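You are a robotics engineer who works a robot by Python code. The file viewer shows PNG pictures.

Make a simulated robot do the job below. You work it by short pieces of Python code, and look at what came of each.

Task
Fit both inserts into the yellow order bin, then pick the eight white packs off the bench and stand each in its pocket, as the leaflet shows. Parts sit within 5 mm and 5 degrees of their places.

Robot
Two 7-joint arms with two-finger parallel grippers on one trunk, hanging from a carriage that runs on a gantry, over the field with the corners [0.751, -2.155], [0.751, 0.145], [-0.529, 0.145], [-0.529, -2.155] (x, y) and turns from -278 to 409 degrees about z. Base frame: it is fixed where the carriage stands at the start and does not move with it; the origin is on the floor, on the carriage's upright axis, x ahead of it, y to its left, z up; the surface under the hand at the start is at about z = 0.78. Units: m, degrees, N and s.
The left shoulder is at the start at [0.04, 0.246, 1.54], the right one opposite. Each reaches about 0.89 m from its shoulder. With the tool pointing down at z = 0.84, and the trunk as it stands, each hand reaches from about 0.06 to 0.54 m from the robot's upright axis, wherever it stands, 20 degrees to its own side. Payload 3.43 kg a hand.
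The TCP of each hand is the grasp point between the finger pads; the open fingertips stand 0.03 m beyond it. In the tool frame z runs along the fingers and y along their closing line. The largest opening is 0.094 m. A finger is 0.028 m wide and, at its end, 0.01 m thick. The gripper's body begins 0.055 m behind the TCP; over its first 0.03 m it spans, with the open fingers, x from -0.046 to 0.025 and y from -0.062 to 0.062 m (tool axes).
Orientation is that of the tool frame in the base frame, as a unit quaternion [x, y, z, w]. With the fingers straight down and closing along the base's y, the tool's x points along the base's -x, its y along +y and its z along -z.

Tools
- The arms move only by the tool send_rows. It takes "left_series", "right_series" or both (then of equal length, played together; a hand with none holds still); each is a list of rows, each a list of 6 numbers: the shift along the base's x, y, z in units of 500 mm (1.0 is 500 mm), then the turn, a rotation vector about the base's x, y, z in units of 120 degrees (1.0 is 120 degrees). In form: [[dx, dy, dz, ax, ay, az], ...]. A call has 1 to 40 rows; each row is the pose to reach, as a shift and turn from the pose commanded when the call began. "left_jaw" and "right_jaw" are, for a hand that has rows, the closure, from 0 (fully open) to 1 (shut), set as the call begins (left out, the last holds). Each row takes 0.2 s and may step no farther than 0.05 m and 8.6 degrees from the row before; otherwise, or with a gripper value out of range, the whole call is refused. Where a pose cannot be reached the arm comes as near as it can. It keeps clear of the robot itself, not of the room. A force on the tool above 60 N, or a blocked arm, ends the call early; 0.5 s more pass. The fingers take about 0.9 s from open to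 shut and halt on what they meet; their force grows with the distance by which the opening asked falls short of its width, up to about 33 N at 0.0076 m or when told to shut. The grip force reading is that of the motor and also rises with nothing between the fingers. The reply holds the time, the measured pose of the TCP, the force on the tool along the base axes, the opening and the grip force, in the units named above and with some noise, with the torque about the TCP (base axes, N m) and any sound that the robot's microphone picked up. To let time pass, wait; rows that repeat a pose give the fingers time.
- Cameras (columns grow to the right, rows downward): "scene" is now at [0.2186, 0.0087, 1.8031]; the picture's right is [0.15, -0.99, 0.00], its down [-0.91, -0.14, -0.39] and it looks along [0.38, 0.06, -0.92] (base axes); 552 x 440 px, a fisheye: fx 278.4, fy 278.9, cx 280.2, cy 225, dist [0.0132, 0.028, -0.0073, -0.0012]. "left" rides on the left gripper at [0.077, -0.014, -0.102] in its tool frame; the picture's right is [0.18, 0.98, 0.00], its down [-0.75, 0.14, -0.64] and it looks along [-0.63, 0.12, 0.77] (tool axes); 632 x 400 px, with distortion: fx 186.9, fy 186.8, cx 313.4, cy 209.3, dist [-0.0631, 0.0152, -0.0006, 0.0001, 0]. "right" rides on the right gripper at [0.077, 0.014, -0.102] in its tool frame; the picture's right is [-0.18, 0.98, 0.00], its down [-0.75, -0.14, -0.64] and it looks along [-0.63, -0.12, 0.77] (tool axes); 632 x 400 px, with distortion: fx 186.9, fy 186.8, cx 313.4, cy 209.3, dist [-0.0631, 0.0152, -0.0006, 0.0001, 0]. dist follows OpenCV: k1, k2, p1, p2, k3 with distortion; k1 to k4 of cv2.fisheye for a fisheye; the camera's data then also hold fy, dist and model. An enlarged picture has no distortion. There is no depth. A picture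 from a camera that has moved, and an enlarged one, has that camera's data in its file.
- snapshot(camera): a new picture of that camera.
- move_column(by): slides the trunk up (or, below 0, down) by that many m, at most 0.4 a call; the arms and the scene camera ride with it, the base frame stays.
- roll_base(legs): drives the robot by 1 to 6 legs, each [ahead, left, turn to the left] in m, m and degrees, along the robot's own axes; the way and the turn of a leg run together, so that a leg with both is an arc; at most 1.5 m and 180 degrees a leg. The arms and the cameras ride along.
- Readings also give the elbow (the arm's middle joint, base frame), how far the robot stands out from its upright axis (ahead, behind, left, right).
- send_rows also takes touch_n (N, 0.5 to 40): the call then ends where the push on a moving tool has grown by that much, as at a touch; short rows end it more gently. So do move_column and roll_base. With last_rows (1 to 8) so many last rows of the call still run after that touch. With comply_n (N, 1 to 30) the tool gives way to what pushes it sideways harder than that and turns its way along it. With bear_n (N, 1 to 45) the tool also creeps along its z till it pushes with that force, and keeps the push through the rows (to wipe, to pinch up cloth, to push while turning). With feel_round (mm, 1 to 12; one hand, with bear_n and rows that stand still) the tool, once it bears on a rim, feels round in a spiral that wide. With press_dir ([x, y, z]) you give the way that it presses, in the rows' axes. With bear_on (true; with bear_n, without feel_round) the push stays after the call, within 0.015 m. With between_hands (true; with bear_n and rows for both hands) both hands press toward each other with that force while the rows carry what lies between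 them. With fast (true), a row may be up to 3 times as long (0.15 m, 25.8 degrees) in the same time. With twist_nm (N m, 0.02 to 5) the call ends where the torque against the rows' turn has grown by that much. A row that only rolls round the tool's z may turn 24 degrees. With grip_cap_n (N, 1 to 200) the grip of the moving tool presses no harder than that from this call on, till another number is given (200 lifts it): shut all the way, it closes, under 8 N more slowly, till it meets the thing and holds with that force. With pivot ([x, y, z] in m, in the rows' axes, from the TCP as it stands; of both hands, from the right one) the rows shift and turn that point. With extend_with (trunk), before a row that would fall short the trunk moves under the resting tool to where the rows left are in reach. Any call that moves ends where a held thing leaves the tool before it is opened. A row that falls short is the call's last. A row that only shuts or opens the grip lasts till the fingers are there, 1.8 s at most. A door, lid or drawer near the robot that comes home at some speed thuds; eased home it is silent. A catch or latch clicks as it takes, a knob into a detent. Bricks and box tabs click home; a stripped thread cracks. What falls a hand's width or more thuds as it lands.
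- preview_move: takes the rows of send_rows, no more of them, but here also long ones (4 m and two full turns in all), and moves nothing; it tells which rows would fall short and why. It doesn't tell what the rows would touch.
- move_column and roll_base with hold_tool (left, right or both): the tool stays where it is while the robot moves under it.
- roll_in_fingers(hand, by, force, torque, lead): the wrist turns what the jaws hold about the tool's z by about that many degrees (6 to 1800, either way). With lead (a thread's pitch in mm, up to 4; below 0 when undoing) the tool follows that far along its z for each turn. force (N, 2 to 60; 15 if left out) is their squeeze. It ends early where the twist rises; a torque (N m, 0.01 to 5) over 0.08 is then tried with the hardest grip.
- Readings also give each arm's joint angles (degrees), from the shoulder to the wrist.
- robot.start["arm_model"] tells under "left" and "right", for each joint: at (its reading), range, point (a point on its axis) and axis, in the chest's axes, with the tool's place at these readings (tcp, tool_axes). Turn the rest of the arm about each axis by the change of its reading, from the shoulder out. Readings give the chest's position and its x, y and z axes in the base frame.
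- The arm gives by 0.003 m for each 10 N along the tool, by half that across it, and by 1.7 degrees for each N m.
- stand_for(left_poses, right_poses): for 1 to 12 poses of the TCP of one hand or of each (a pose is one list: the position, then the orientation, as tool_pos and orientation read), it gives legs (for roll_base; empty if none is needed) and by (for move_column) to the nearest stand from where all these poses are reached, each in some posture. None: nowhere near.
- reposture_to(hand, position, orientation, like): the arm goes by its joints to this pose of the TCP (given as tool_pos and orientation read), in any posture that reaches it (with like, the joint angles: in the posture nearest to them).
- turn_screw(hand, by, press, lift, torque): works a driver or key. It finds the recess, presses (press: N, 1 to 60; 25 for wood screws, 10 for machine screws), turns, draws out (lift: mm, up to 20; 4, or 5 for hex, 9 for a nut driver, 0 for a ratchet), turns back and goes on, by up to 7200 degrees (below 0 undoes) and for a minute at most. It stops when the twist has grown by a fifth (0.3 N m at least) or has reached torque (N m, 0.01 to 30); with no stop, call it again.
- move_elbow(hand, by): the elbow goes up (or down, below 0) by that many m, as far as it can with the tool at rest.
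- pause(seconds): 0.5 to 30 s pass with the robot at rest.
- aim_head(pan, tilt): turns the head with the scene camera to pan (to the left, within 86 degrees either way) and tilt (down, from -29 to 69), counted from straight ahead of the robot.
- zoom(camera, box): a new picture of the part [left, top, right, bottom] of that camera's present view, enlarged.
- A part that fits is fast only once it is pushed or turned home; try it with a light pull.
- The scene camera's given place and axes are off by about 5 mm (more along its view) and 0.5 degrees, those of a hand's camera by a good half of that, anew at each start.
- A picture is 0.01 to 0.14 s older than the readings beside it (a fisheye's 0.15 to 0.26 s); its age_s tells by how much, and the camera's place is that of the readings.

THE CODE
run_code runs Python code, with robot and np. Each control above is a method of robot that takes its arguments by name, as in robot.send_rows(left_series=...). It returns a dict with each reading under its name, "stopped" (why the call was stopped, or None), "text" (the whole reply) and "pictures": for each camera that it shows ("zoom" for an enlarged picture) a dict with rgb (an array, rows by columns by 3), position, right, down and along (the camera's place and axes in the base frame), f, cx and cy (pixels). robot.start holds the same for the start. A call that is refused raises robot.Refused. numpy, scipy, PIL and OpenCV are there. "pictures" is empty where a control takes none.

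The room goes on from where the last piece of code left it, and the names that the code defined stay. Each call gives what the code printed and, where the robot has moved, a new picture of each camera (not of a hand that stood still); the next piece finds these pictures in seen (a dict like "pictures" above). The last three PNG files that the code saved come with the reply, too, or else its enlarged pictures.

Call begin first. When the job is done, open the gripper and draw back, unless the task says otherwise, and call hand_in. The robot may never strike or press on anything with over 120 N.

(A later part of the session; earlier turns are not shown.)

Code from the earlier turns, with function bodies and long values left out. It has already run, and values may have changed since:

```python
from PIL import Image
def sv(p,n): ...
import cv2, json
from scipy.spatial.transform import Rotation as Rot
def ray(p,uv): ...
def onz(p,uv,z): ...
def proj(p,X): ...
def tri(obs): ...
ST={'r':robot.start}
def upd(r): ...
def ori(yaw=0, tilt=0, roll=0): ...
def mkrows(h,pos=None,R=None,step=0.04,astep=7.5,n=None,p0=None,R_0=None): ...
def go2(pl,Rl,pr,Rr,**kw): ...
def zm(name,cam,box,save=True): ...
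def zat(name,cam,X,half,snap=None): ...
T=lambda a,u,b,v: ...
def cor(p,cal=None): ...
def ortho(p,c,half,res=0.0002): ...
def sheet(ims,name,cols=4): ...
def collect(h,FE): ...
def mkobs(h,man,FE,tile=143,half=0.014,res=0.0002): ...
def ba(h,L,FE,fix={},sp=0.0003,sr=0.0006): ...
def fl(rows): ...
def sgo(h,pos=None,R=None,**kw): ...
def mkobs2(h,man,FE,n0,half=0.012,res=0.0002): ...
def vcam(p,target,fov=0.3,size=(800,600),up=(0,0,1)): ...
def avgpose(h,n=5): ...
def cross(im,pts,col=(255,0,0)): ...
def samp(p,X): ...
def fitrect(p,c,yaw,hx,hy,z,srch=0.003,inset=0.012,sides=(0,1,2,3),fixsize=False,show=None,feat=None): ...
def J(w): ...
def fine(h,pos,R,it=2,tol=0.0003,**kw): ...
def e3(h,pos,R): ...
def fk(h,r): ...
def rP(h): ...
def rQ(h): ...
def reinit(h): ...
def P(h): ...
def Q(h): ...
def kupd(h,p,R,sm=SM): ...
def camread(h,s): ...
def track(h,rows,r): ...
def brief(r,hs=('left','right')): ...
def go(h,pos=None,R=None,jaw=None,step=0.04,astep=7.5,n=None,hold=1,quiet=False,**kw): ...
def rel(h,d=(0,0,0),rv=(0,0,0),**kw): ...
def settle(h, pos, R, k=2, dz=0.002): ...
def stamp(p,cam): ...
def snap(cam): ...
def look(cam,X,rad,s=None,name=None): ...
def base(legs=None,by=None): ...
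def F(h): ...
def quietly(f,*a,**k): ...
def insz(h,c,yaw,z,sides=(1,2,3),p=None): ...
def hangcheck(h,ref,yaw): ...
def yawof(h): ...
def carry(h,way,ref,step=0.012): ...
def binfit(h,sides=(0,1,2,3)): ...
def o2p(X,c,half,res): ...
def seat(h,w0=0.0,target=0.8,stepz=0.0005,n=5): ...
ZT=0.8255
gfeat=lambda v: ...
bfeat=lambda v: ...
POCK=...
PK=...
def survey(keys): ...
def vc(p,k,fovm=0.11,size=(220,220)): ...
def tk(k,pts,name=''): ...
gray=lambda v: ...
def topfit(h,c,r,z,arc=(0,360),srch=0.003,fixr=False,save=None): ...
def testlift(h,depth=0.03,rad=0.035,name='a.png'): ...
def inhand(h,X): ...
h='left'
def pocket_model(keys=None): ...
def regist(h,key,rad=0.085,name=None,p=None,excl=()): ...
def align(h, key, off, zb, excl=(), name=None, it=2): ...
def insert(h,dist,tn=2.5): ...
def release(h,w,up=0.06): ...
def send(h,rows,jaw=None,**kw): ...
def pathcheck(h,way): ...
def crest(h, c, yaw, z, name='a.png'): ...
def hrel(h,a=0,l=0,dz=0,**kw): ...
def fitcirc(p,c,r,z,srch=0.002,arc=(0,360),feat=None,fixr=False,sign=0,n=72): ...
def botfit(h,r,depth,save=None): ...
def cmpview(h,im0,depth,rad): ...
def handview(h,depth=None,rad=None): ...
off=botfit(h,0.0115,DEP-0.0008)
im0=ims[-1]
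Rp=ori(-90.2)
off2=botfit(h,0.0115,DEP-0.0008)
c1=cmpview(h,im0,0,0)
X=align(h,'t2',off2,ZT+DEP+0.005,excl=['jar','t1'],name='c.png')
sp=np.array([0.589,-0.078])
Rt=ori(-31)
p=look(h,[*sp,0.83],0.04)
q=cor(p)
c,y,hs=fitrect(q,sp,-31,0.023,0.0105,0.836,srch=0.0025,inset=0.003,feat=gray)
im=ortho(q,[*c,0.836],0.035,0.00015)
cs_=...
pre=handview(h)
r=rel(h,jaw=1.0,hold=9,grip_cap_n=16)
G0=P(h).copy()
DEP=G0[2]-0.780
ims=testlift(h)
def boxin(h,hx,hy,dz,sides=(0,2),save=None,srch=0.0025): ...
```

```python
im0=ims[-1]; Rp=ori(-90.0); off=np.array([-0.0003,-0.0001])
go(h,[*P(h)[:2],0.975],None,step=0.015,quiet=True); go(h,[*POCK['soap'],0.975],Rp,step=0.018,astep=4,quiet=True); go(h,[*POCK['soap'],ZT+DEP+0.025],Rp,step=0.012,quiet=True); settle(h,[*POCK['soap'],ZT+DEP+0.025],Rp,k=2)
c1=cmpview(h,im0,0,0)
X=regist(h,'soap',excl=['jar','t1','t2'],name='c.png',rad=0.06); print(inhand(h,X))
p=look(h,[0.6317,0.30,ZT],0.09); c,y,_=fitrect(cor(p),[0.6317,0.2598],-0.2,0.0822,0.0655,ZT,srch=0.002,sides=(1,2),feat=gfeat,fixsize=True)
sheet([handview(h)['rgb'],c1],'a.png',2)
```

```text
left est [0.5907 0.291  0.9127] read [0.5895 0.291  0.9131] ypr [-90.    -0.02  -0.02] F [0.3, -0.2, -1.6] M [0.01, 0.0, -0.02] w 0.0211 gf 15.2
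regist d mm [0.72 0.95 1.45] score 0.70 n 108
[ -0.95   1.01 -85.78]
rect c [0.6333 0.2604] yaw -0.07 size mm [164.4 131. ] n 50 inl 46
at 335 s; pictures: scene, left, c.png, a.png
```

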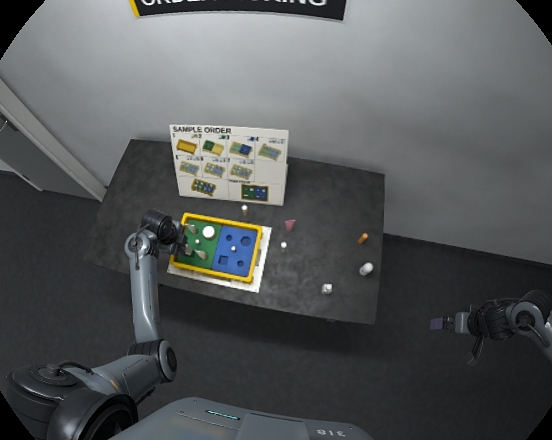

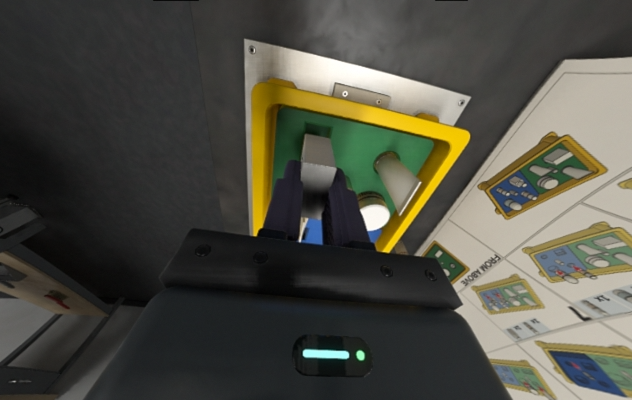

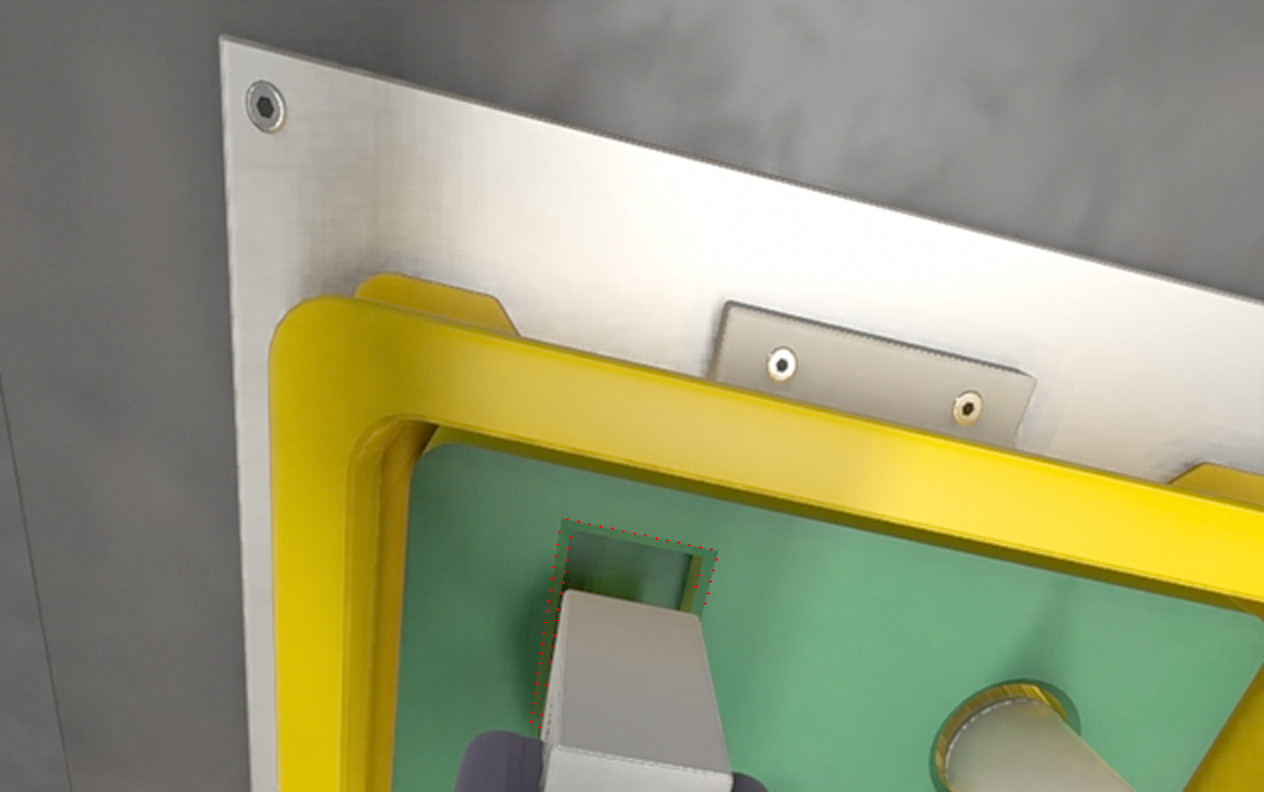

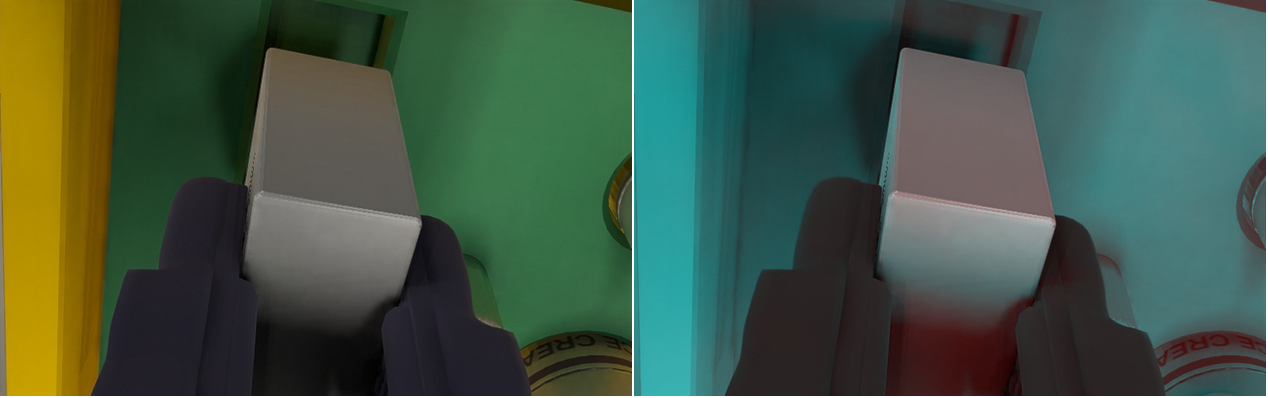

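```python
hrel(h,-0.0004,0.0012,ZT+DEP+0.0045-P(h)[2],step=0.005,hold=2)
X=regist(h,'soap',excl=['jar','t1','t2'],rad=0.04); print(inhand(h,X))
sheet([boxin(h,0.023,0.0108,DEP,sides=(2,),save=1),boxin(h,0.0262,0.0142,P(h)[2]-ZT,sides=(2,),save=1)],'c.png',2)
```

```text
left est [0.5919 0.2915 0.8925] read [0.5921 0.2917 0.8939] ypr [-90.    -0.05   0.05] F [-0.7, 1.0, -1.4] M [0.04, -0.01, -0.02] w 0.0211 gf 15.0
regist d mm [ 2.01 -0.9  -5.33] score 0.91 n 110
[  1.36   1.06 -72.3 ]
rect c [0.5919 0.2916] yaw -90.00 size mm [46.  21.6] n 25 inl 25
  in hand [ -0.1   -0.02 -62.14] dyaw -0.00
rect c [0.5954 0.2904] yaw -89.81 size mm [52.4 28.4] n 25 inl 20
  in hand [  1.08   3.49 -66.97] dyaw 0.19
at 337 s; pictures: scene, left, c.png
```

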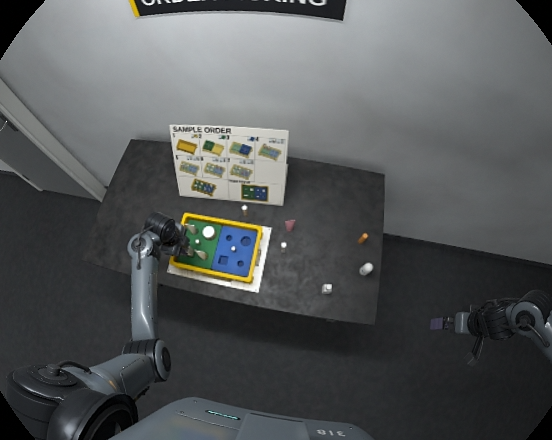

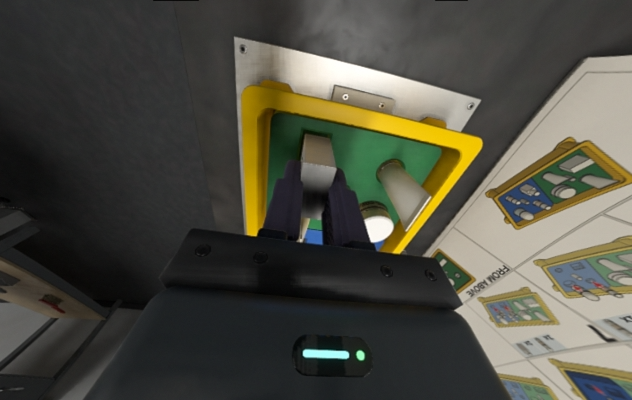

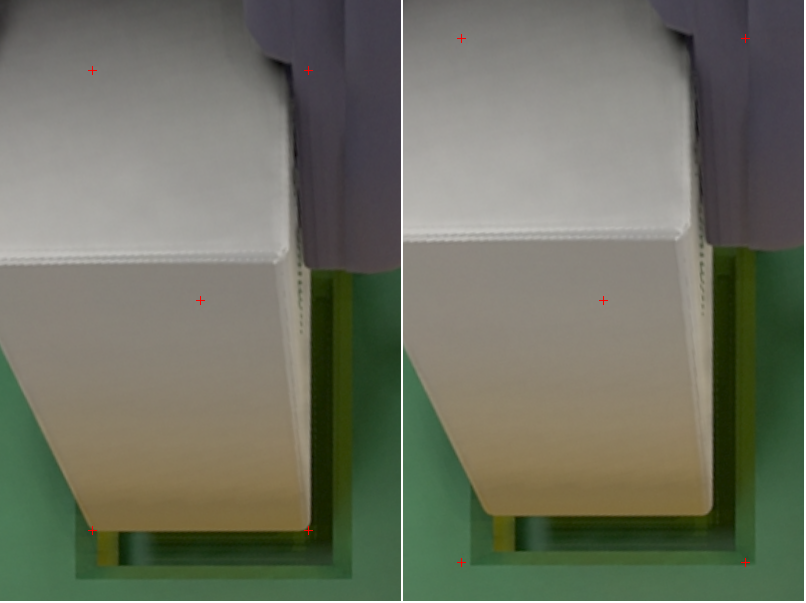

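```python
hrel(h,-0.0001,-0.0008,0,hold=2,quiet=True)
a=boxin(h,0.0262,0.0142,P(h)[2]-ZT,sides=(2,),save=1)
insert(h,0.029,tn=2.0); print('bottom z',P(h)[2]-DEP)
sheet([a,handview(h)['rgb']],'a.png',2); Image.fromarray(cmpview(h,im0,0,0)).save('b.png')
```

```text
rect c [0.5642 0.2886] yaw -85.22 size mm [52.4 28.4] n 25 inl 15
  in hand [  2.96 -26.75 -67.11] dyaw 4.78
went down mm 23.3 TCP z 0.8693 stopped [1.0, -1.4, 1.0]
  F [ 0.24 -0.08  0.09] M [0.0, 0.03, -0.04] w 0.0211
bottom z 0.8071646831801657
at 343 s; pictures: scene, left, a.png, b.png
```

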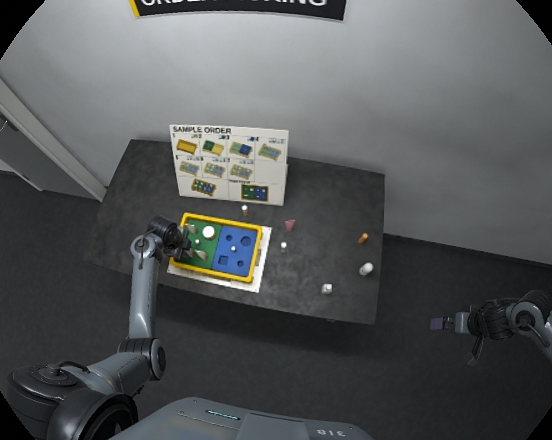

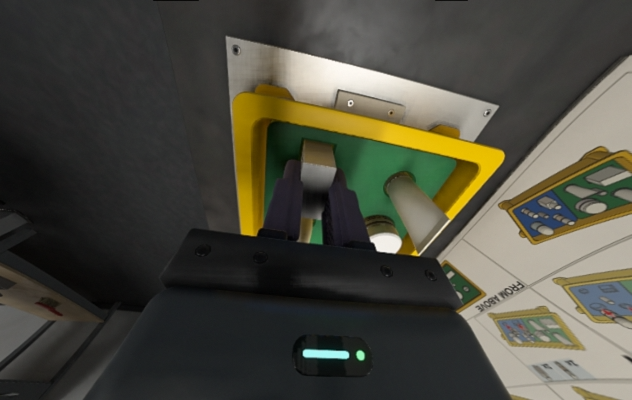

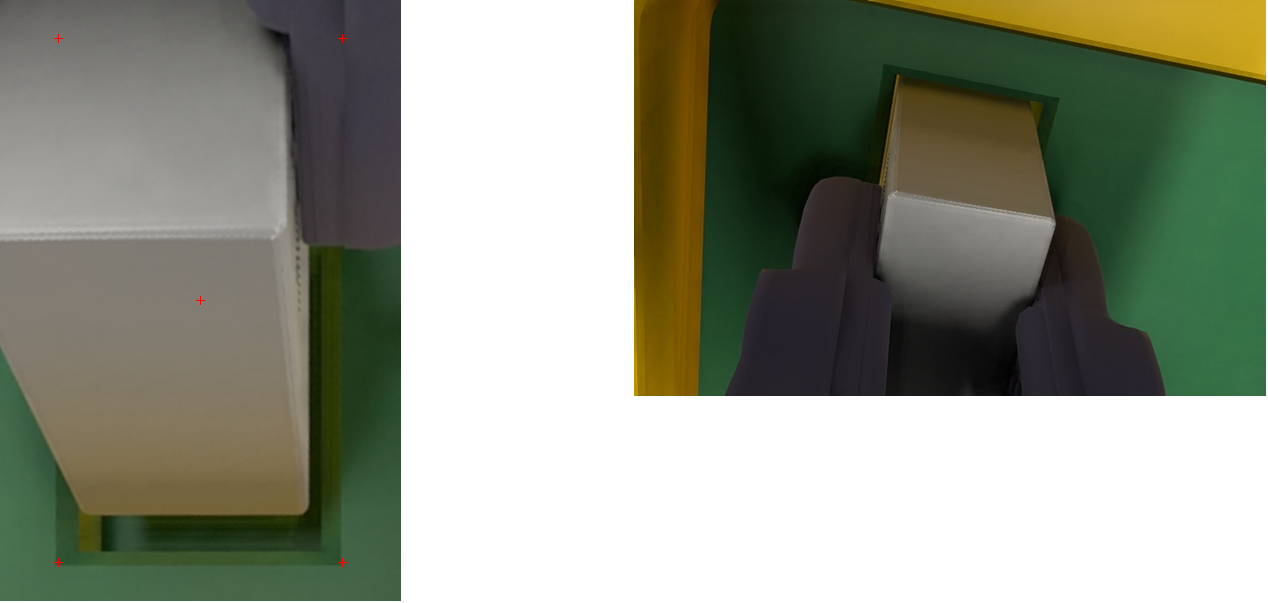

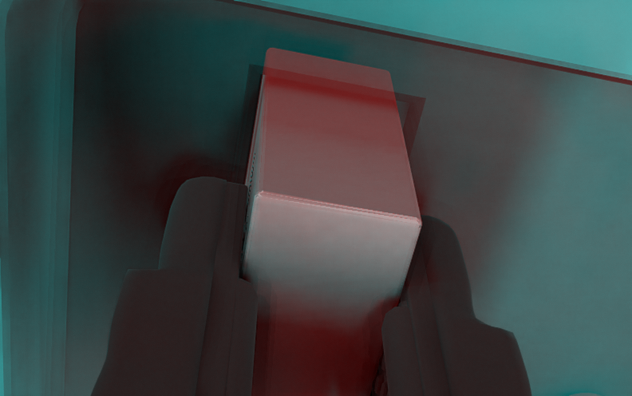

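```python
release(h,0.033,0.055)
p=look(h,[*POCK['soap'],0.85],0.045); sv(p,'b.png'); fitrect(cor(p),POCK['soap'],-90,0.023,0.0108,0.862,srch=0.0025,inset=0.003,feat=gray)
go(h,[*P(h)[:2],0.985],None,quiet=True); go(h,[0.58,0.15,0.985],ori(0),quiet=True,jaw=J(0.055),grip_cap_n=200)
base(legs=[[0.07,-0.17,0]])
rp=np.array([0.6505,-0.3362]); Rt=ori(0)
pathcheck(h,[([*rp,0.98],0),([*rp,0.85],0),([*rp,0.98],0),([*POCK['roll'],0.98],0),([*POCK['roll'],0.875],0)])
go(h,[*rp,0.98],Rt,quiet=True); go(h,[*rp,0.912],Rt,quiet=True); settle(h,[*rp,0.912],Rt,k=2)
c,rr=topfit(h,rp,0.016,0.7812,arc=(130,250),fixr=True,save='c.png'); print(inhand(h,[*c,0.78]))
look(h,[*rp,0.825],0.045,name='a')
```

```text
seat F [-0.23 -0.15  0.01]
  open 0.0332 [-0.11 -0.17  0.03]
rect c [0.5919 0.2912] yaw -89.75 size mm [46.714  23.6213] n 100 inl 88
base [0.2648, -0.2621, 0.1] chest z 1.4888 stopped None [ 0.6539 -0.0275  0.9847] [ 0.5342 -0.7138  1.0718]
path: left hand would fall short: row 2, 3 (row 2: the arm would meet the robot's body; short by 0.126 m and 0.0 degrees; another posture of the arm reaches the last pose; with extend_with the robot looks for a place from which the rows are in reach)
PREVIEW: left hand would fall short: row 1, 2, 3 (row 1: the arm would meet the robot's body; short by 0.03 m and 0.0 degrees; another posture of the arm reaches the last pose; with extend_with the robot looks for a place from which the rows are in reach)
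Traceback (most recent call last):
  File "code64", line 8, in <module>
    go(h,[*rp,0.98],Rt,quiet=True); go(h,[*rp,0.912],Rt,quiet=True); settle(h,[*rp,0.912],Rt,k=2)
                                    ~~^^^^^^^^^^^^^^^^^^^^^^^^^^^^^
  File "code23", line 44, in go
    r=send(h,rows,jaw,**kw)
  File "code50", line 6, in send
    if not t.startswith('every row is in reach'): print('PREVIEW:',t[:500]); raise RuntimeError('unreachable')
                                                                             ^^^^^^^^^^^^^^^^^^^^^^^^^^^^^^^^^
RuntimeError: unreachable
at 355 s; pictures: scene, right, left, b.png
```

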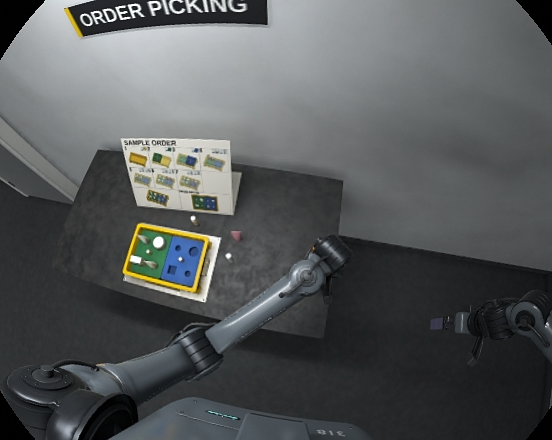

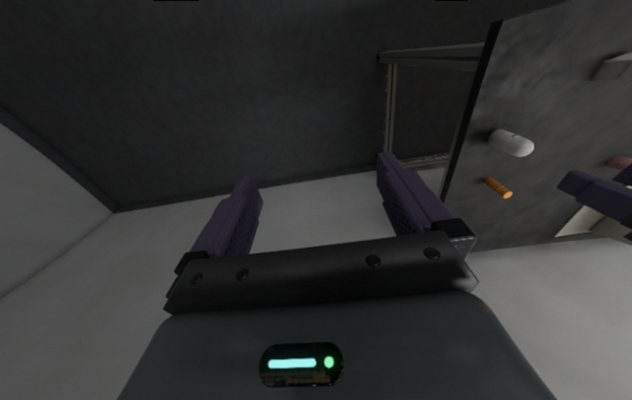

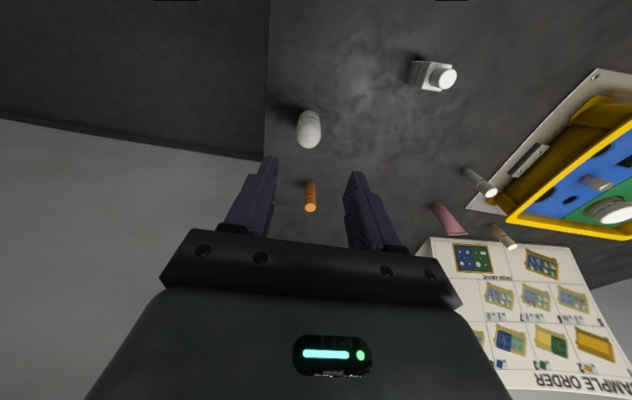

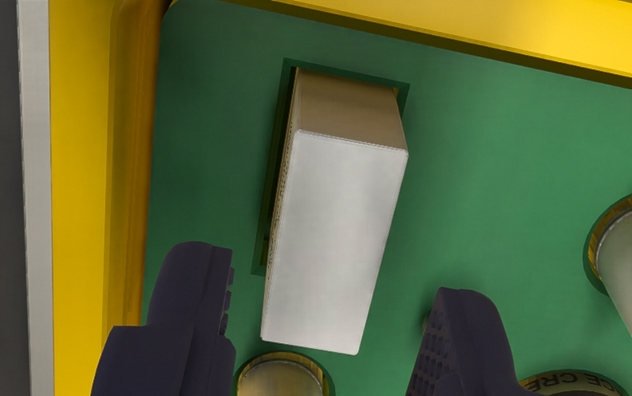

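```python
print(ST['r']['left_joint angles'],ST['r']['left_elbow'])
base(legs=[[0.0,-0.12,0]])
pathcheck(h,[([*rp,0.98],0),([*rp,0.85],0),([*rp,0.98],0),([*POCK['roll'],0.98],0),([*POCK['roll'],0.875],0)])
```

```text
[10.2, -8.8, -43.6, 82.0, 6.2, -95.6, 38.0] [0.3837, -0.0888, 1.1649]
base [0.2626, -0.38, 0.1] chest z 1.4875 stopped None [ 0.6507 -0.4525  0.9794] [ 0.5332 -0.8287  1.0694]
path: every row is in reach
at 357 s; pictures: scene, right, left
```

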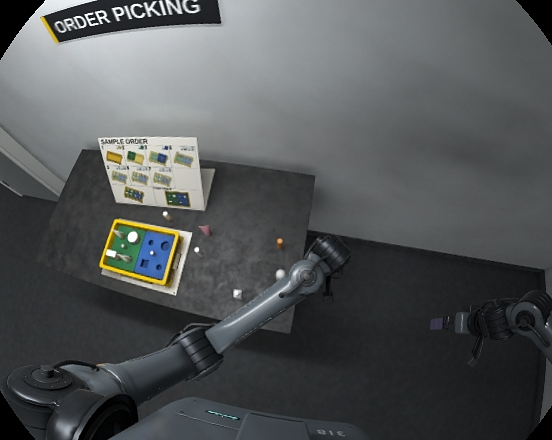

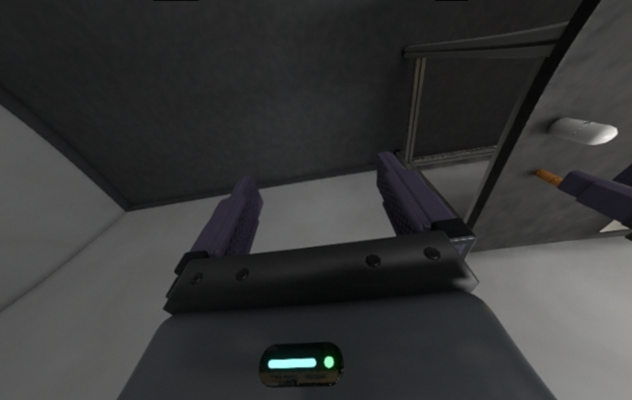

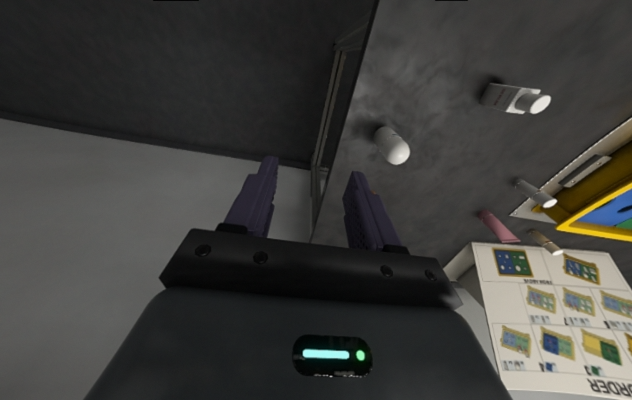

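```python
go(h,[*rp,0.98],Rt,quiet=True); go(h,[*rp,0.912],Rt,quiet=True); settle(h,[*rp,0.912],Rt,k=2)
c,rr=topfit(h,rp,0.016,0.7812,arc=(130,250),fixr=True,save='c.png'); print(inhand(h,[*c,0.78]))
p=look(h,[*rp,0.825],0.045); q=cor(p)
def ring(c,r,z,n=24): a=np.linspace(0,2*np.pi,n,endpoint=False); return np.c_[c[0]+r*np.cos(a),c[1]+r*np.sin(a),np.full(n,z)]
im=p['rgb'].copy()
for z in (0.7812,0.822,0.847):
    for a,b in proj(q,ring(P(h),0.016,z,48)): cv2.circle(im,(int(round(a)),int(round(b))),1,(255,0,0),-1)
Image.fromarray(im).save('a.png')
```

```text
left est [ 0.6504 -0.3367  0.9117] read [ 0.65   -0.3387  0.9104] ypr [0.07 0.07 0.  ] F [0.4, -0.9, 0.0] M [-0.03, -0.01, 0.02] w 0.0553 gf 0.0
circ [ 0.6517 -0.3374] dia mm 32.00 n 72 inl 72
[   1.27   -0.75 -131.68]
at 361 s; pictures: scene, left, c.png, a.png
```

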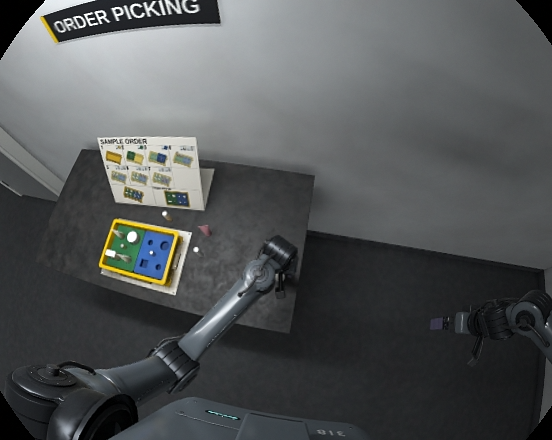

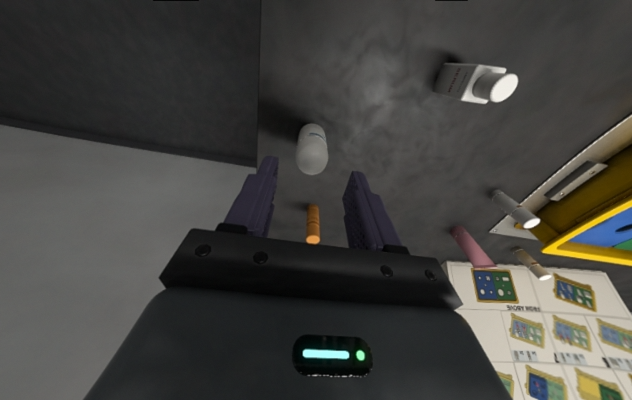

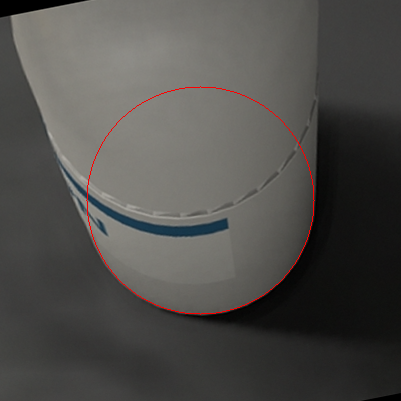

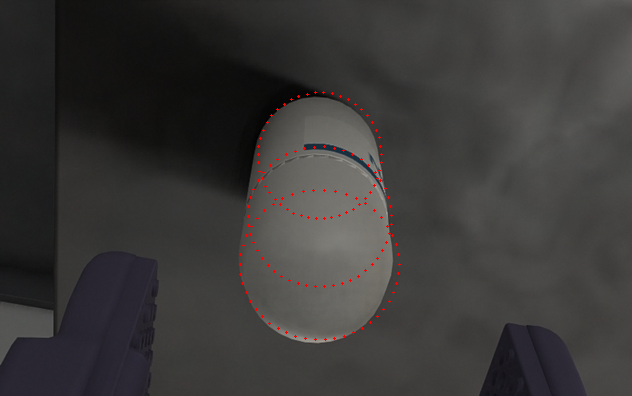

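```python
r=hrel(h,0.0007,-0.0008,0,quiet=True)
r=hrel(h,0,0,0.851-P(h)[2],touch_n=2.5)
assert not r['stopped']
pre=handview(h)
r=rel(h,jaw=J(0.042),hold=3,quiet=True)
r=rel(h,jaw=1.0,hold=9,grip_cap_n=18); print(F(h))
G0=P(h).copy(); DEP=G0[2]-0.780
ims=testlift(h); sv(pre,'b.png'); off=botfit(h,0.016,DEP-0.002)
```

```text
left est [ 0.6515 -0.3376  0.8512] read [ 0.6522 -0.3379  0.8517] ypr [0.18 0.18 0.  ] F [-0.4, -0.2, 0.2] M [-0.02, 0.02, 0.03] w 0.0553 gf 0.0
left est [ 0.6515 -0.3376  0.8512] read [ 0.6517 -0.338   0.8516] ypr [0.18 0.18 0.  ] F [-0.5, -0.8, -0.1] M [0.0, -0.01, 0.01] w 0.0306 gf 16.4
[-0.06  0.02 -0.02]
lift 0.8541 [ 0.1  -0.25 -0.31] 0.0306 16.0 
lift 0.8659 [ 0.21 -0.07 -0.33] 0.0306 16.6 
circ [ 0.6506 -0.3376] dia mm 32.00 n 72 inl 72
  bottom in hand [-0.94  0.06]
at 371 s; pictures: scene, left, a.png, b.png
```

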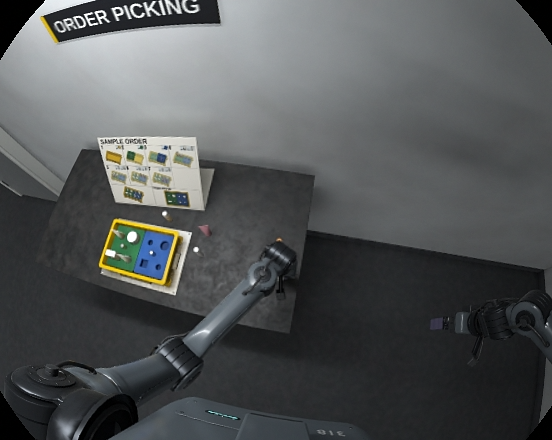

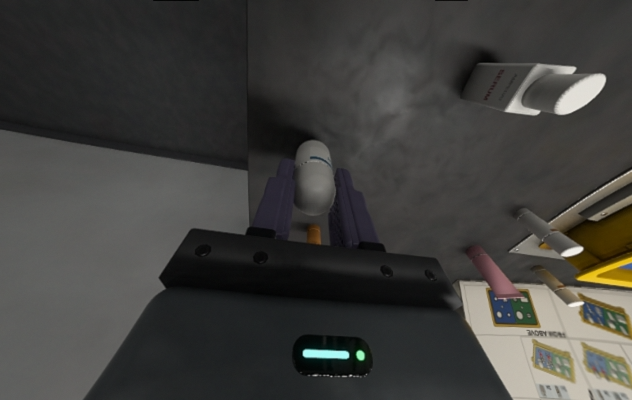

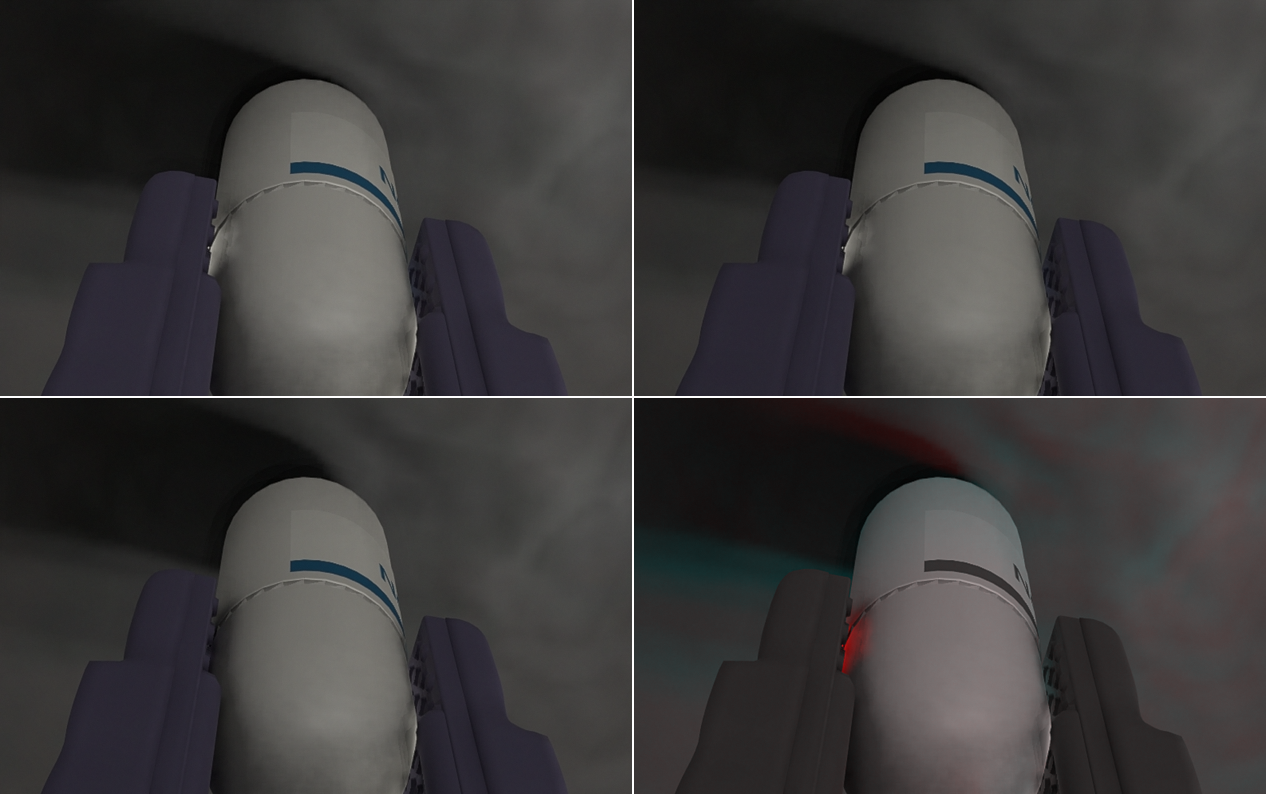

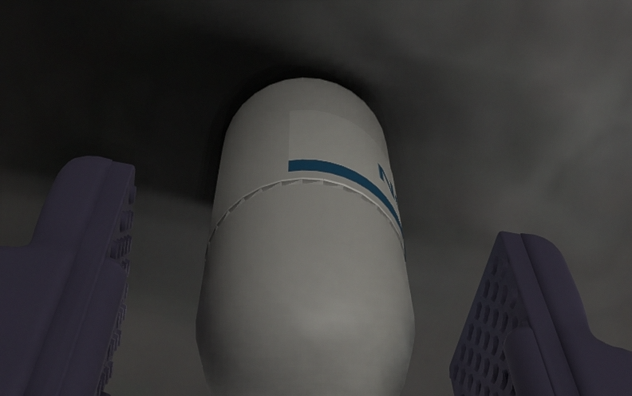

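```python
def deliver(h,key,yaw,r,DEP,off,im0,excl,zc=0.975,fil=0.001):
    Rp=ori(yaw); c=POCK[key]
    go(h,[*P(h)[:2],zc],None,step=0.015,quiet=True); go(h,[*c,zc],Rp,step=0.018,astep=4,quiet=True)
    off2=botfit(h,r,DEP-fil); assert np.linalg.norm(off2-off)<0.0012,'moved in hand'
    go(h,[*c,ZT+DEP+0.02],Rp,step=0.012,quiet=True); settle(h,[*c,ZT+DEP+0.02],Rp,k=1)
    c1=cmpview(h,im0,0,0)
    X=align(h,key,(off+off2)/2,ZT+DEP+0.005,excl=excl,name='c.png')
    assert abs(X[2]-ZT)<0.003
    insert(h,0.029,tn=2.0); print('bottom z',P(h)[2]-DEP-(X[2]-ZT))
    sheet([handview(h)['rgb'],c1,cmpview(h,im0,0,0)],'a.png',2)
deliver(h,'roll',0,0.016,DEP,off,ims[-1],['jar','t1','t2','soap'],fil=0.002)
```

```text
circ [0.6719 0.0958] dia mm 32.00 n 72 inl 72
  bottom in hand [-0.61  0.07]
left est [0.6728 0.0953 0.9168] read [0.6723 0.0945 0.9171] ypr [ 0.06 -0.06 -0.  ] F [1.2, 0.0, 0.0] M [0.02, -0.05, 0.04] w 0.0306 gf 16.4
regist d mm [0.17 1.15 0.74] score 0.75 n 552
  correct mm [1.11 1.36] dz -14.4
regist d mm [ 0.77  1.21 -0.05] score 0.78 n 504
  correct mm [0.89 0.04] dz -0.6
went down mm 24.0 TCP z 0.8778 stopped [0.7, 0.1, -0.3]
  F [ 0.04 -0.16  0.06] M [-0.01, 0.0, -0.01] w 0.0306
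bottom z 0.8066694455898996
at 390 s; pictures: scene, left, c.png, a.png
```

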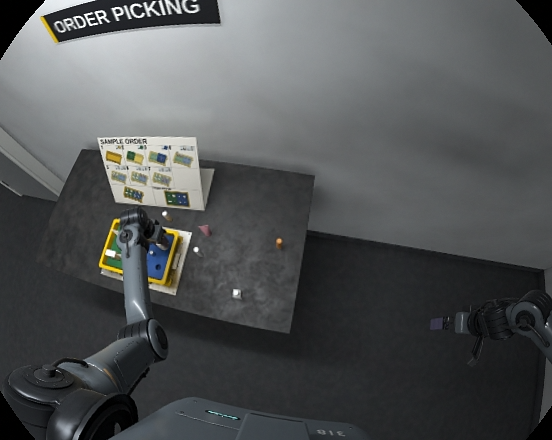

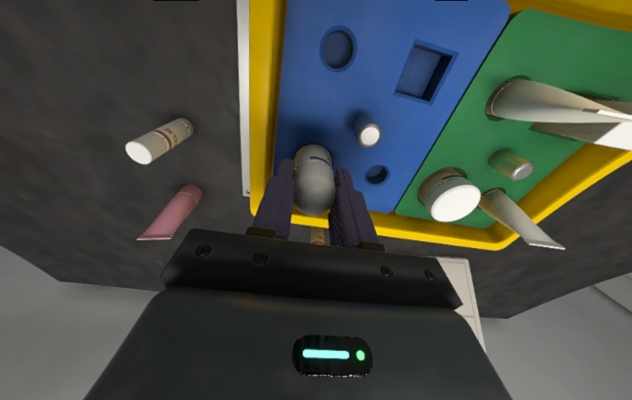

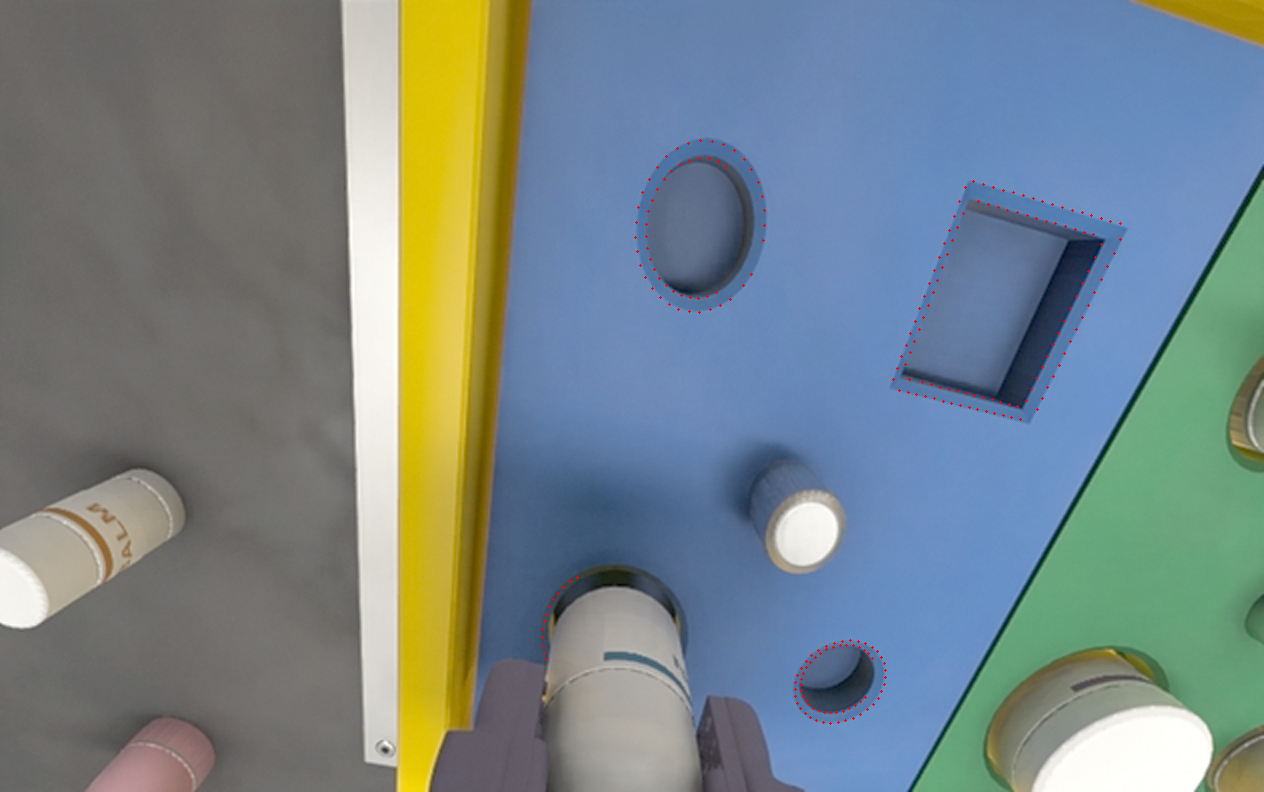

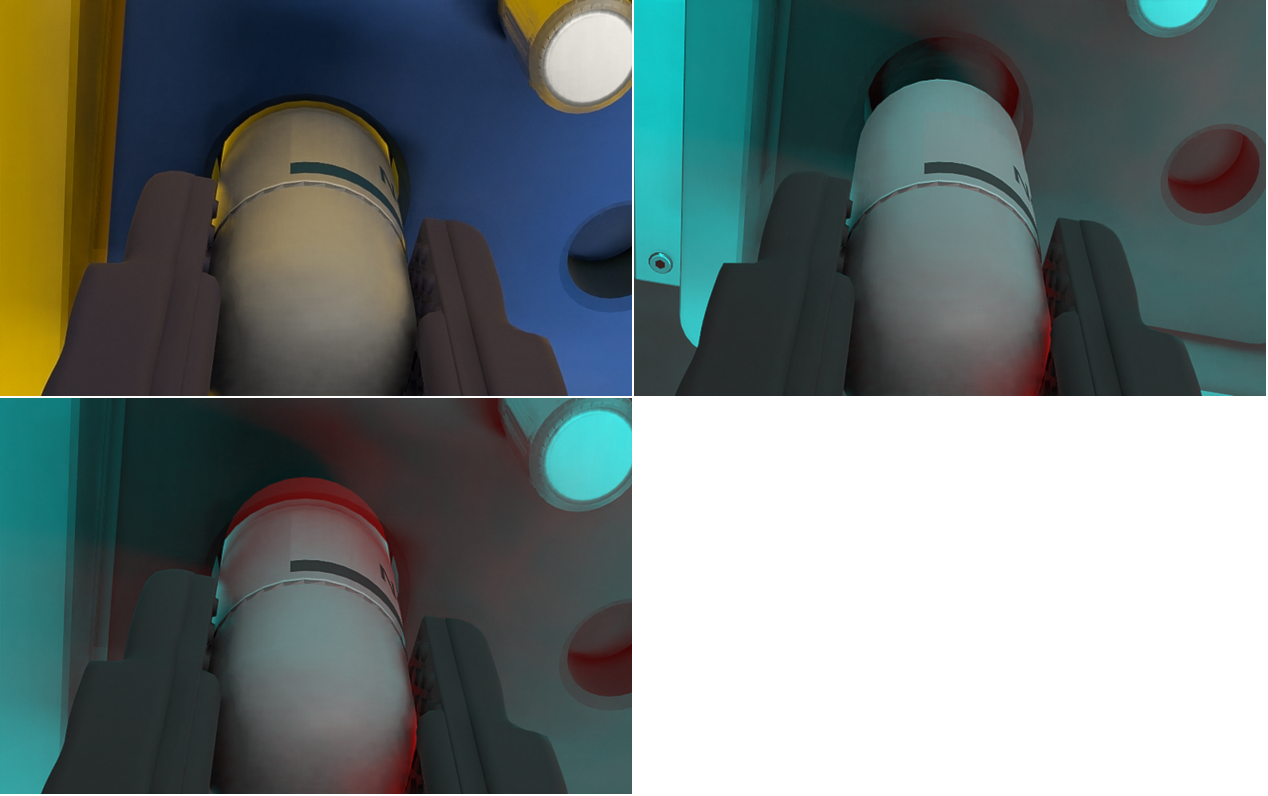

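```python
release(h,0.043,0.065)
p=look(h,[*POCK['roll'],0.85],0.045); 
go(h,[*P(h)[:2],0.975],None,quiet=True,jaw=J(0.09),grip_cap_n=200); go(h,[0.70,0.045,0.975],ori(0),quiet=True,hold=3)
s=snap(h); pa=look(h,PK['stickB'],0.045,s); pb=look(h,PK['stickR'],0.045,s)
sheet([vc(pa,'stickB',0.1,(400,400))['rgb'],vc(pb,'stickR',0.1,(400,400))['rgb'],p['rgb']],'b.png',3)
sr=np.array([0.6781,-0.0373]); Rt=ori(0)
go(h,[*sr,0.975],Rt,jaw=J(0.04),quiet=True); go(h,[*sr,0.90],Rt,quiet=True); settle(h,[*sr,0.90],Rt,k=2)
c,rr=topfit(h,sr,0.009,0.8495,save='c.png',srch=0.0025); print('top',inhand(h,[*c,0.85]))
c,rr=topfit(h,sr,0.009,0.781,arc=(130,250),fixr=True,save='a.png'); print('foot',inhand(h,[*c,0.78]))
```

```text
seat F [-0.1   0.24  0.38]
  open 0.0426 [ 0.02  0.03 -0.05]
left est [ 0.6779 -0.0374  0.8998] read [ 0.6772 -0.0381  0.8991] ypr [0.05 0.05 0.02] F [-0.2, -0.1, 0.5] M [-0.01, 0.01, 0.03] w 0.0396 gf 0.0
circ [ 0.6775 -0.0373] dia mm 18.16 n 71 inl 61
top [ -0.45   0.18 -49.83]
circ [ 0.6788 -0.0372] dia mm 18.00 n 72 inl 72
foot [   0.84    0.28 -119.83]
at 401 s; pictures: scene, left, b.png, c.png, a.png
```

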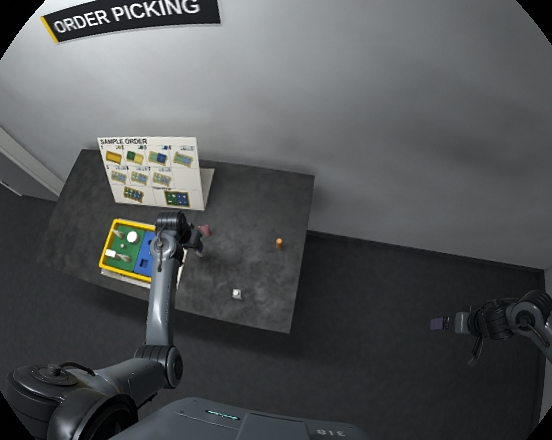

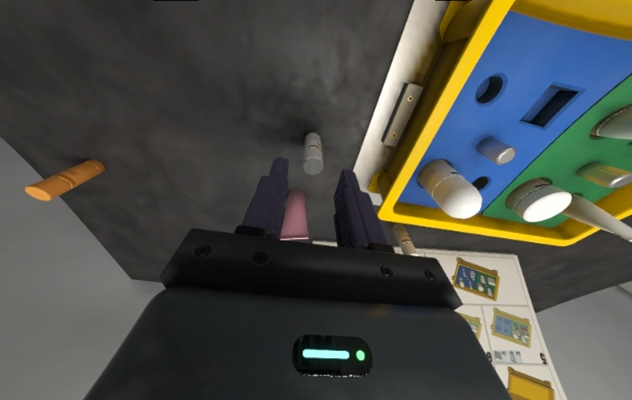

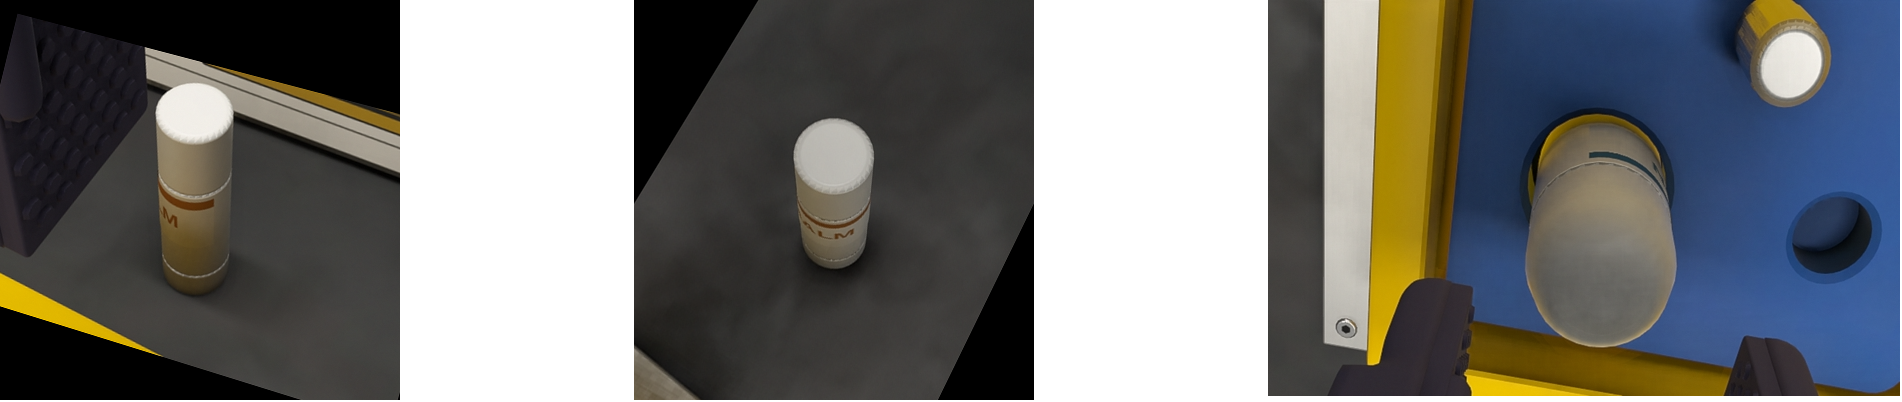

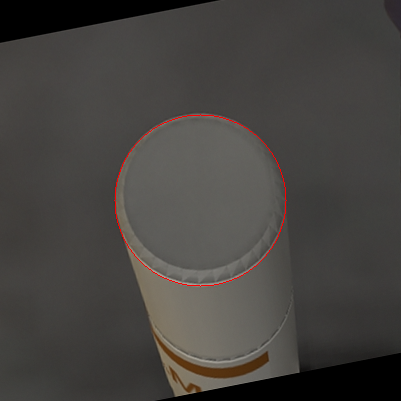

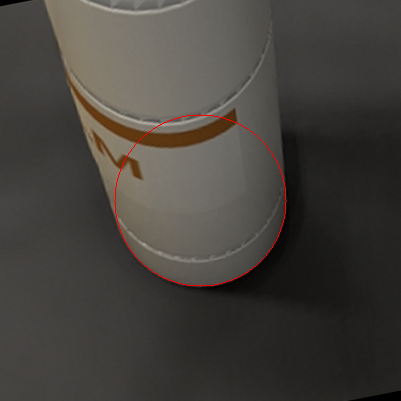

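```python
def grab(h,zt,wpre,cap):
    r=hrel(h,0,0,zt-P(h)[2],touch_n=2.5); assert not r['stopped']
    pre=handview(h); sv(pre,'b.png')
    r=rel(h,jaw=J(wpre),hold=3,quiet=True)
    r=rel(h,jaw=1.0,hold=9,grip_cap_n=cap); print(F(h))
    DEP=P(h)[2]-0.780
    return DEP,testlift(h)
r=hrel(h,0.0,0.0002,0,quiet=True)
DEP,ims=grab(h,0.855,0.028,16); off=botfit(h,0.009,DEP-0.002)
c,rr=topfit(h,P(h)[:2],0.009,P(h)[2]-DEP+0.0695,arc=(130,240),fixr=True,srch=0.0015); print('top',inhand(h,[*c,0.85]))
```

```text
left est [ 0.6777 -0.0374  0.8549] read [ 0.6771 -0.0377  0.8546] ypr [0.09 0.09 0.04] F [0.1, 0.7, 0.1] M [0.0, 0.02, 0.0] w 0.0396 gf 0.0
left est [ 0.6777 -0.0374  0.8549] read [ 0.6772 -0.0377  0.8547] ypr [0.09 0.09 0.04] F [-0.3, 0.3, -0.9] M [-0.01, 0.0, 0.02] w 0.017 gf 14.6
[-0.04  0.13  0.04]
lift 0.8576 [-0.22 -0.1  -0.35] 0.017 14.2 
lift 0.8695 [-0.18  0.26 -0.1 ] 0.017 14.3 
circ [ 0.6778 -0.0369] dia mm 18.00 n 72 inl 72
  bottom in hand [0.06 0.2 ]
circ [ 0.6766 -0.0369] dia mm 18.00 n 69 inl 62
top [ -1.11   0.18 -19.5 ]
at 411 s; pictures: scene, left, b.png, a.png
```

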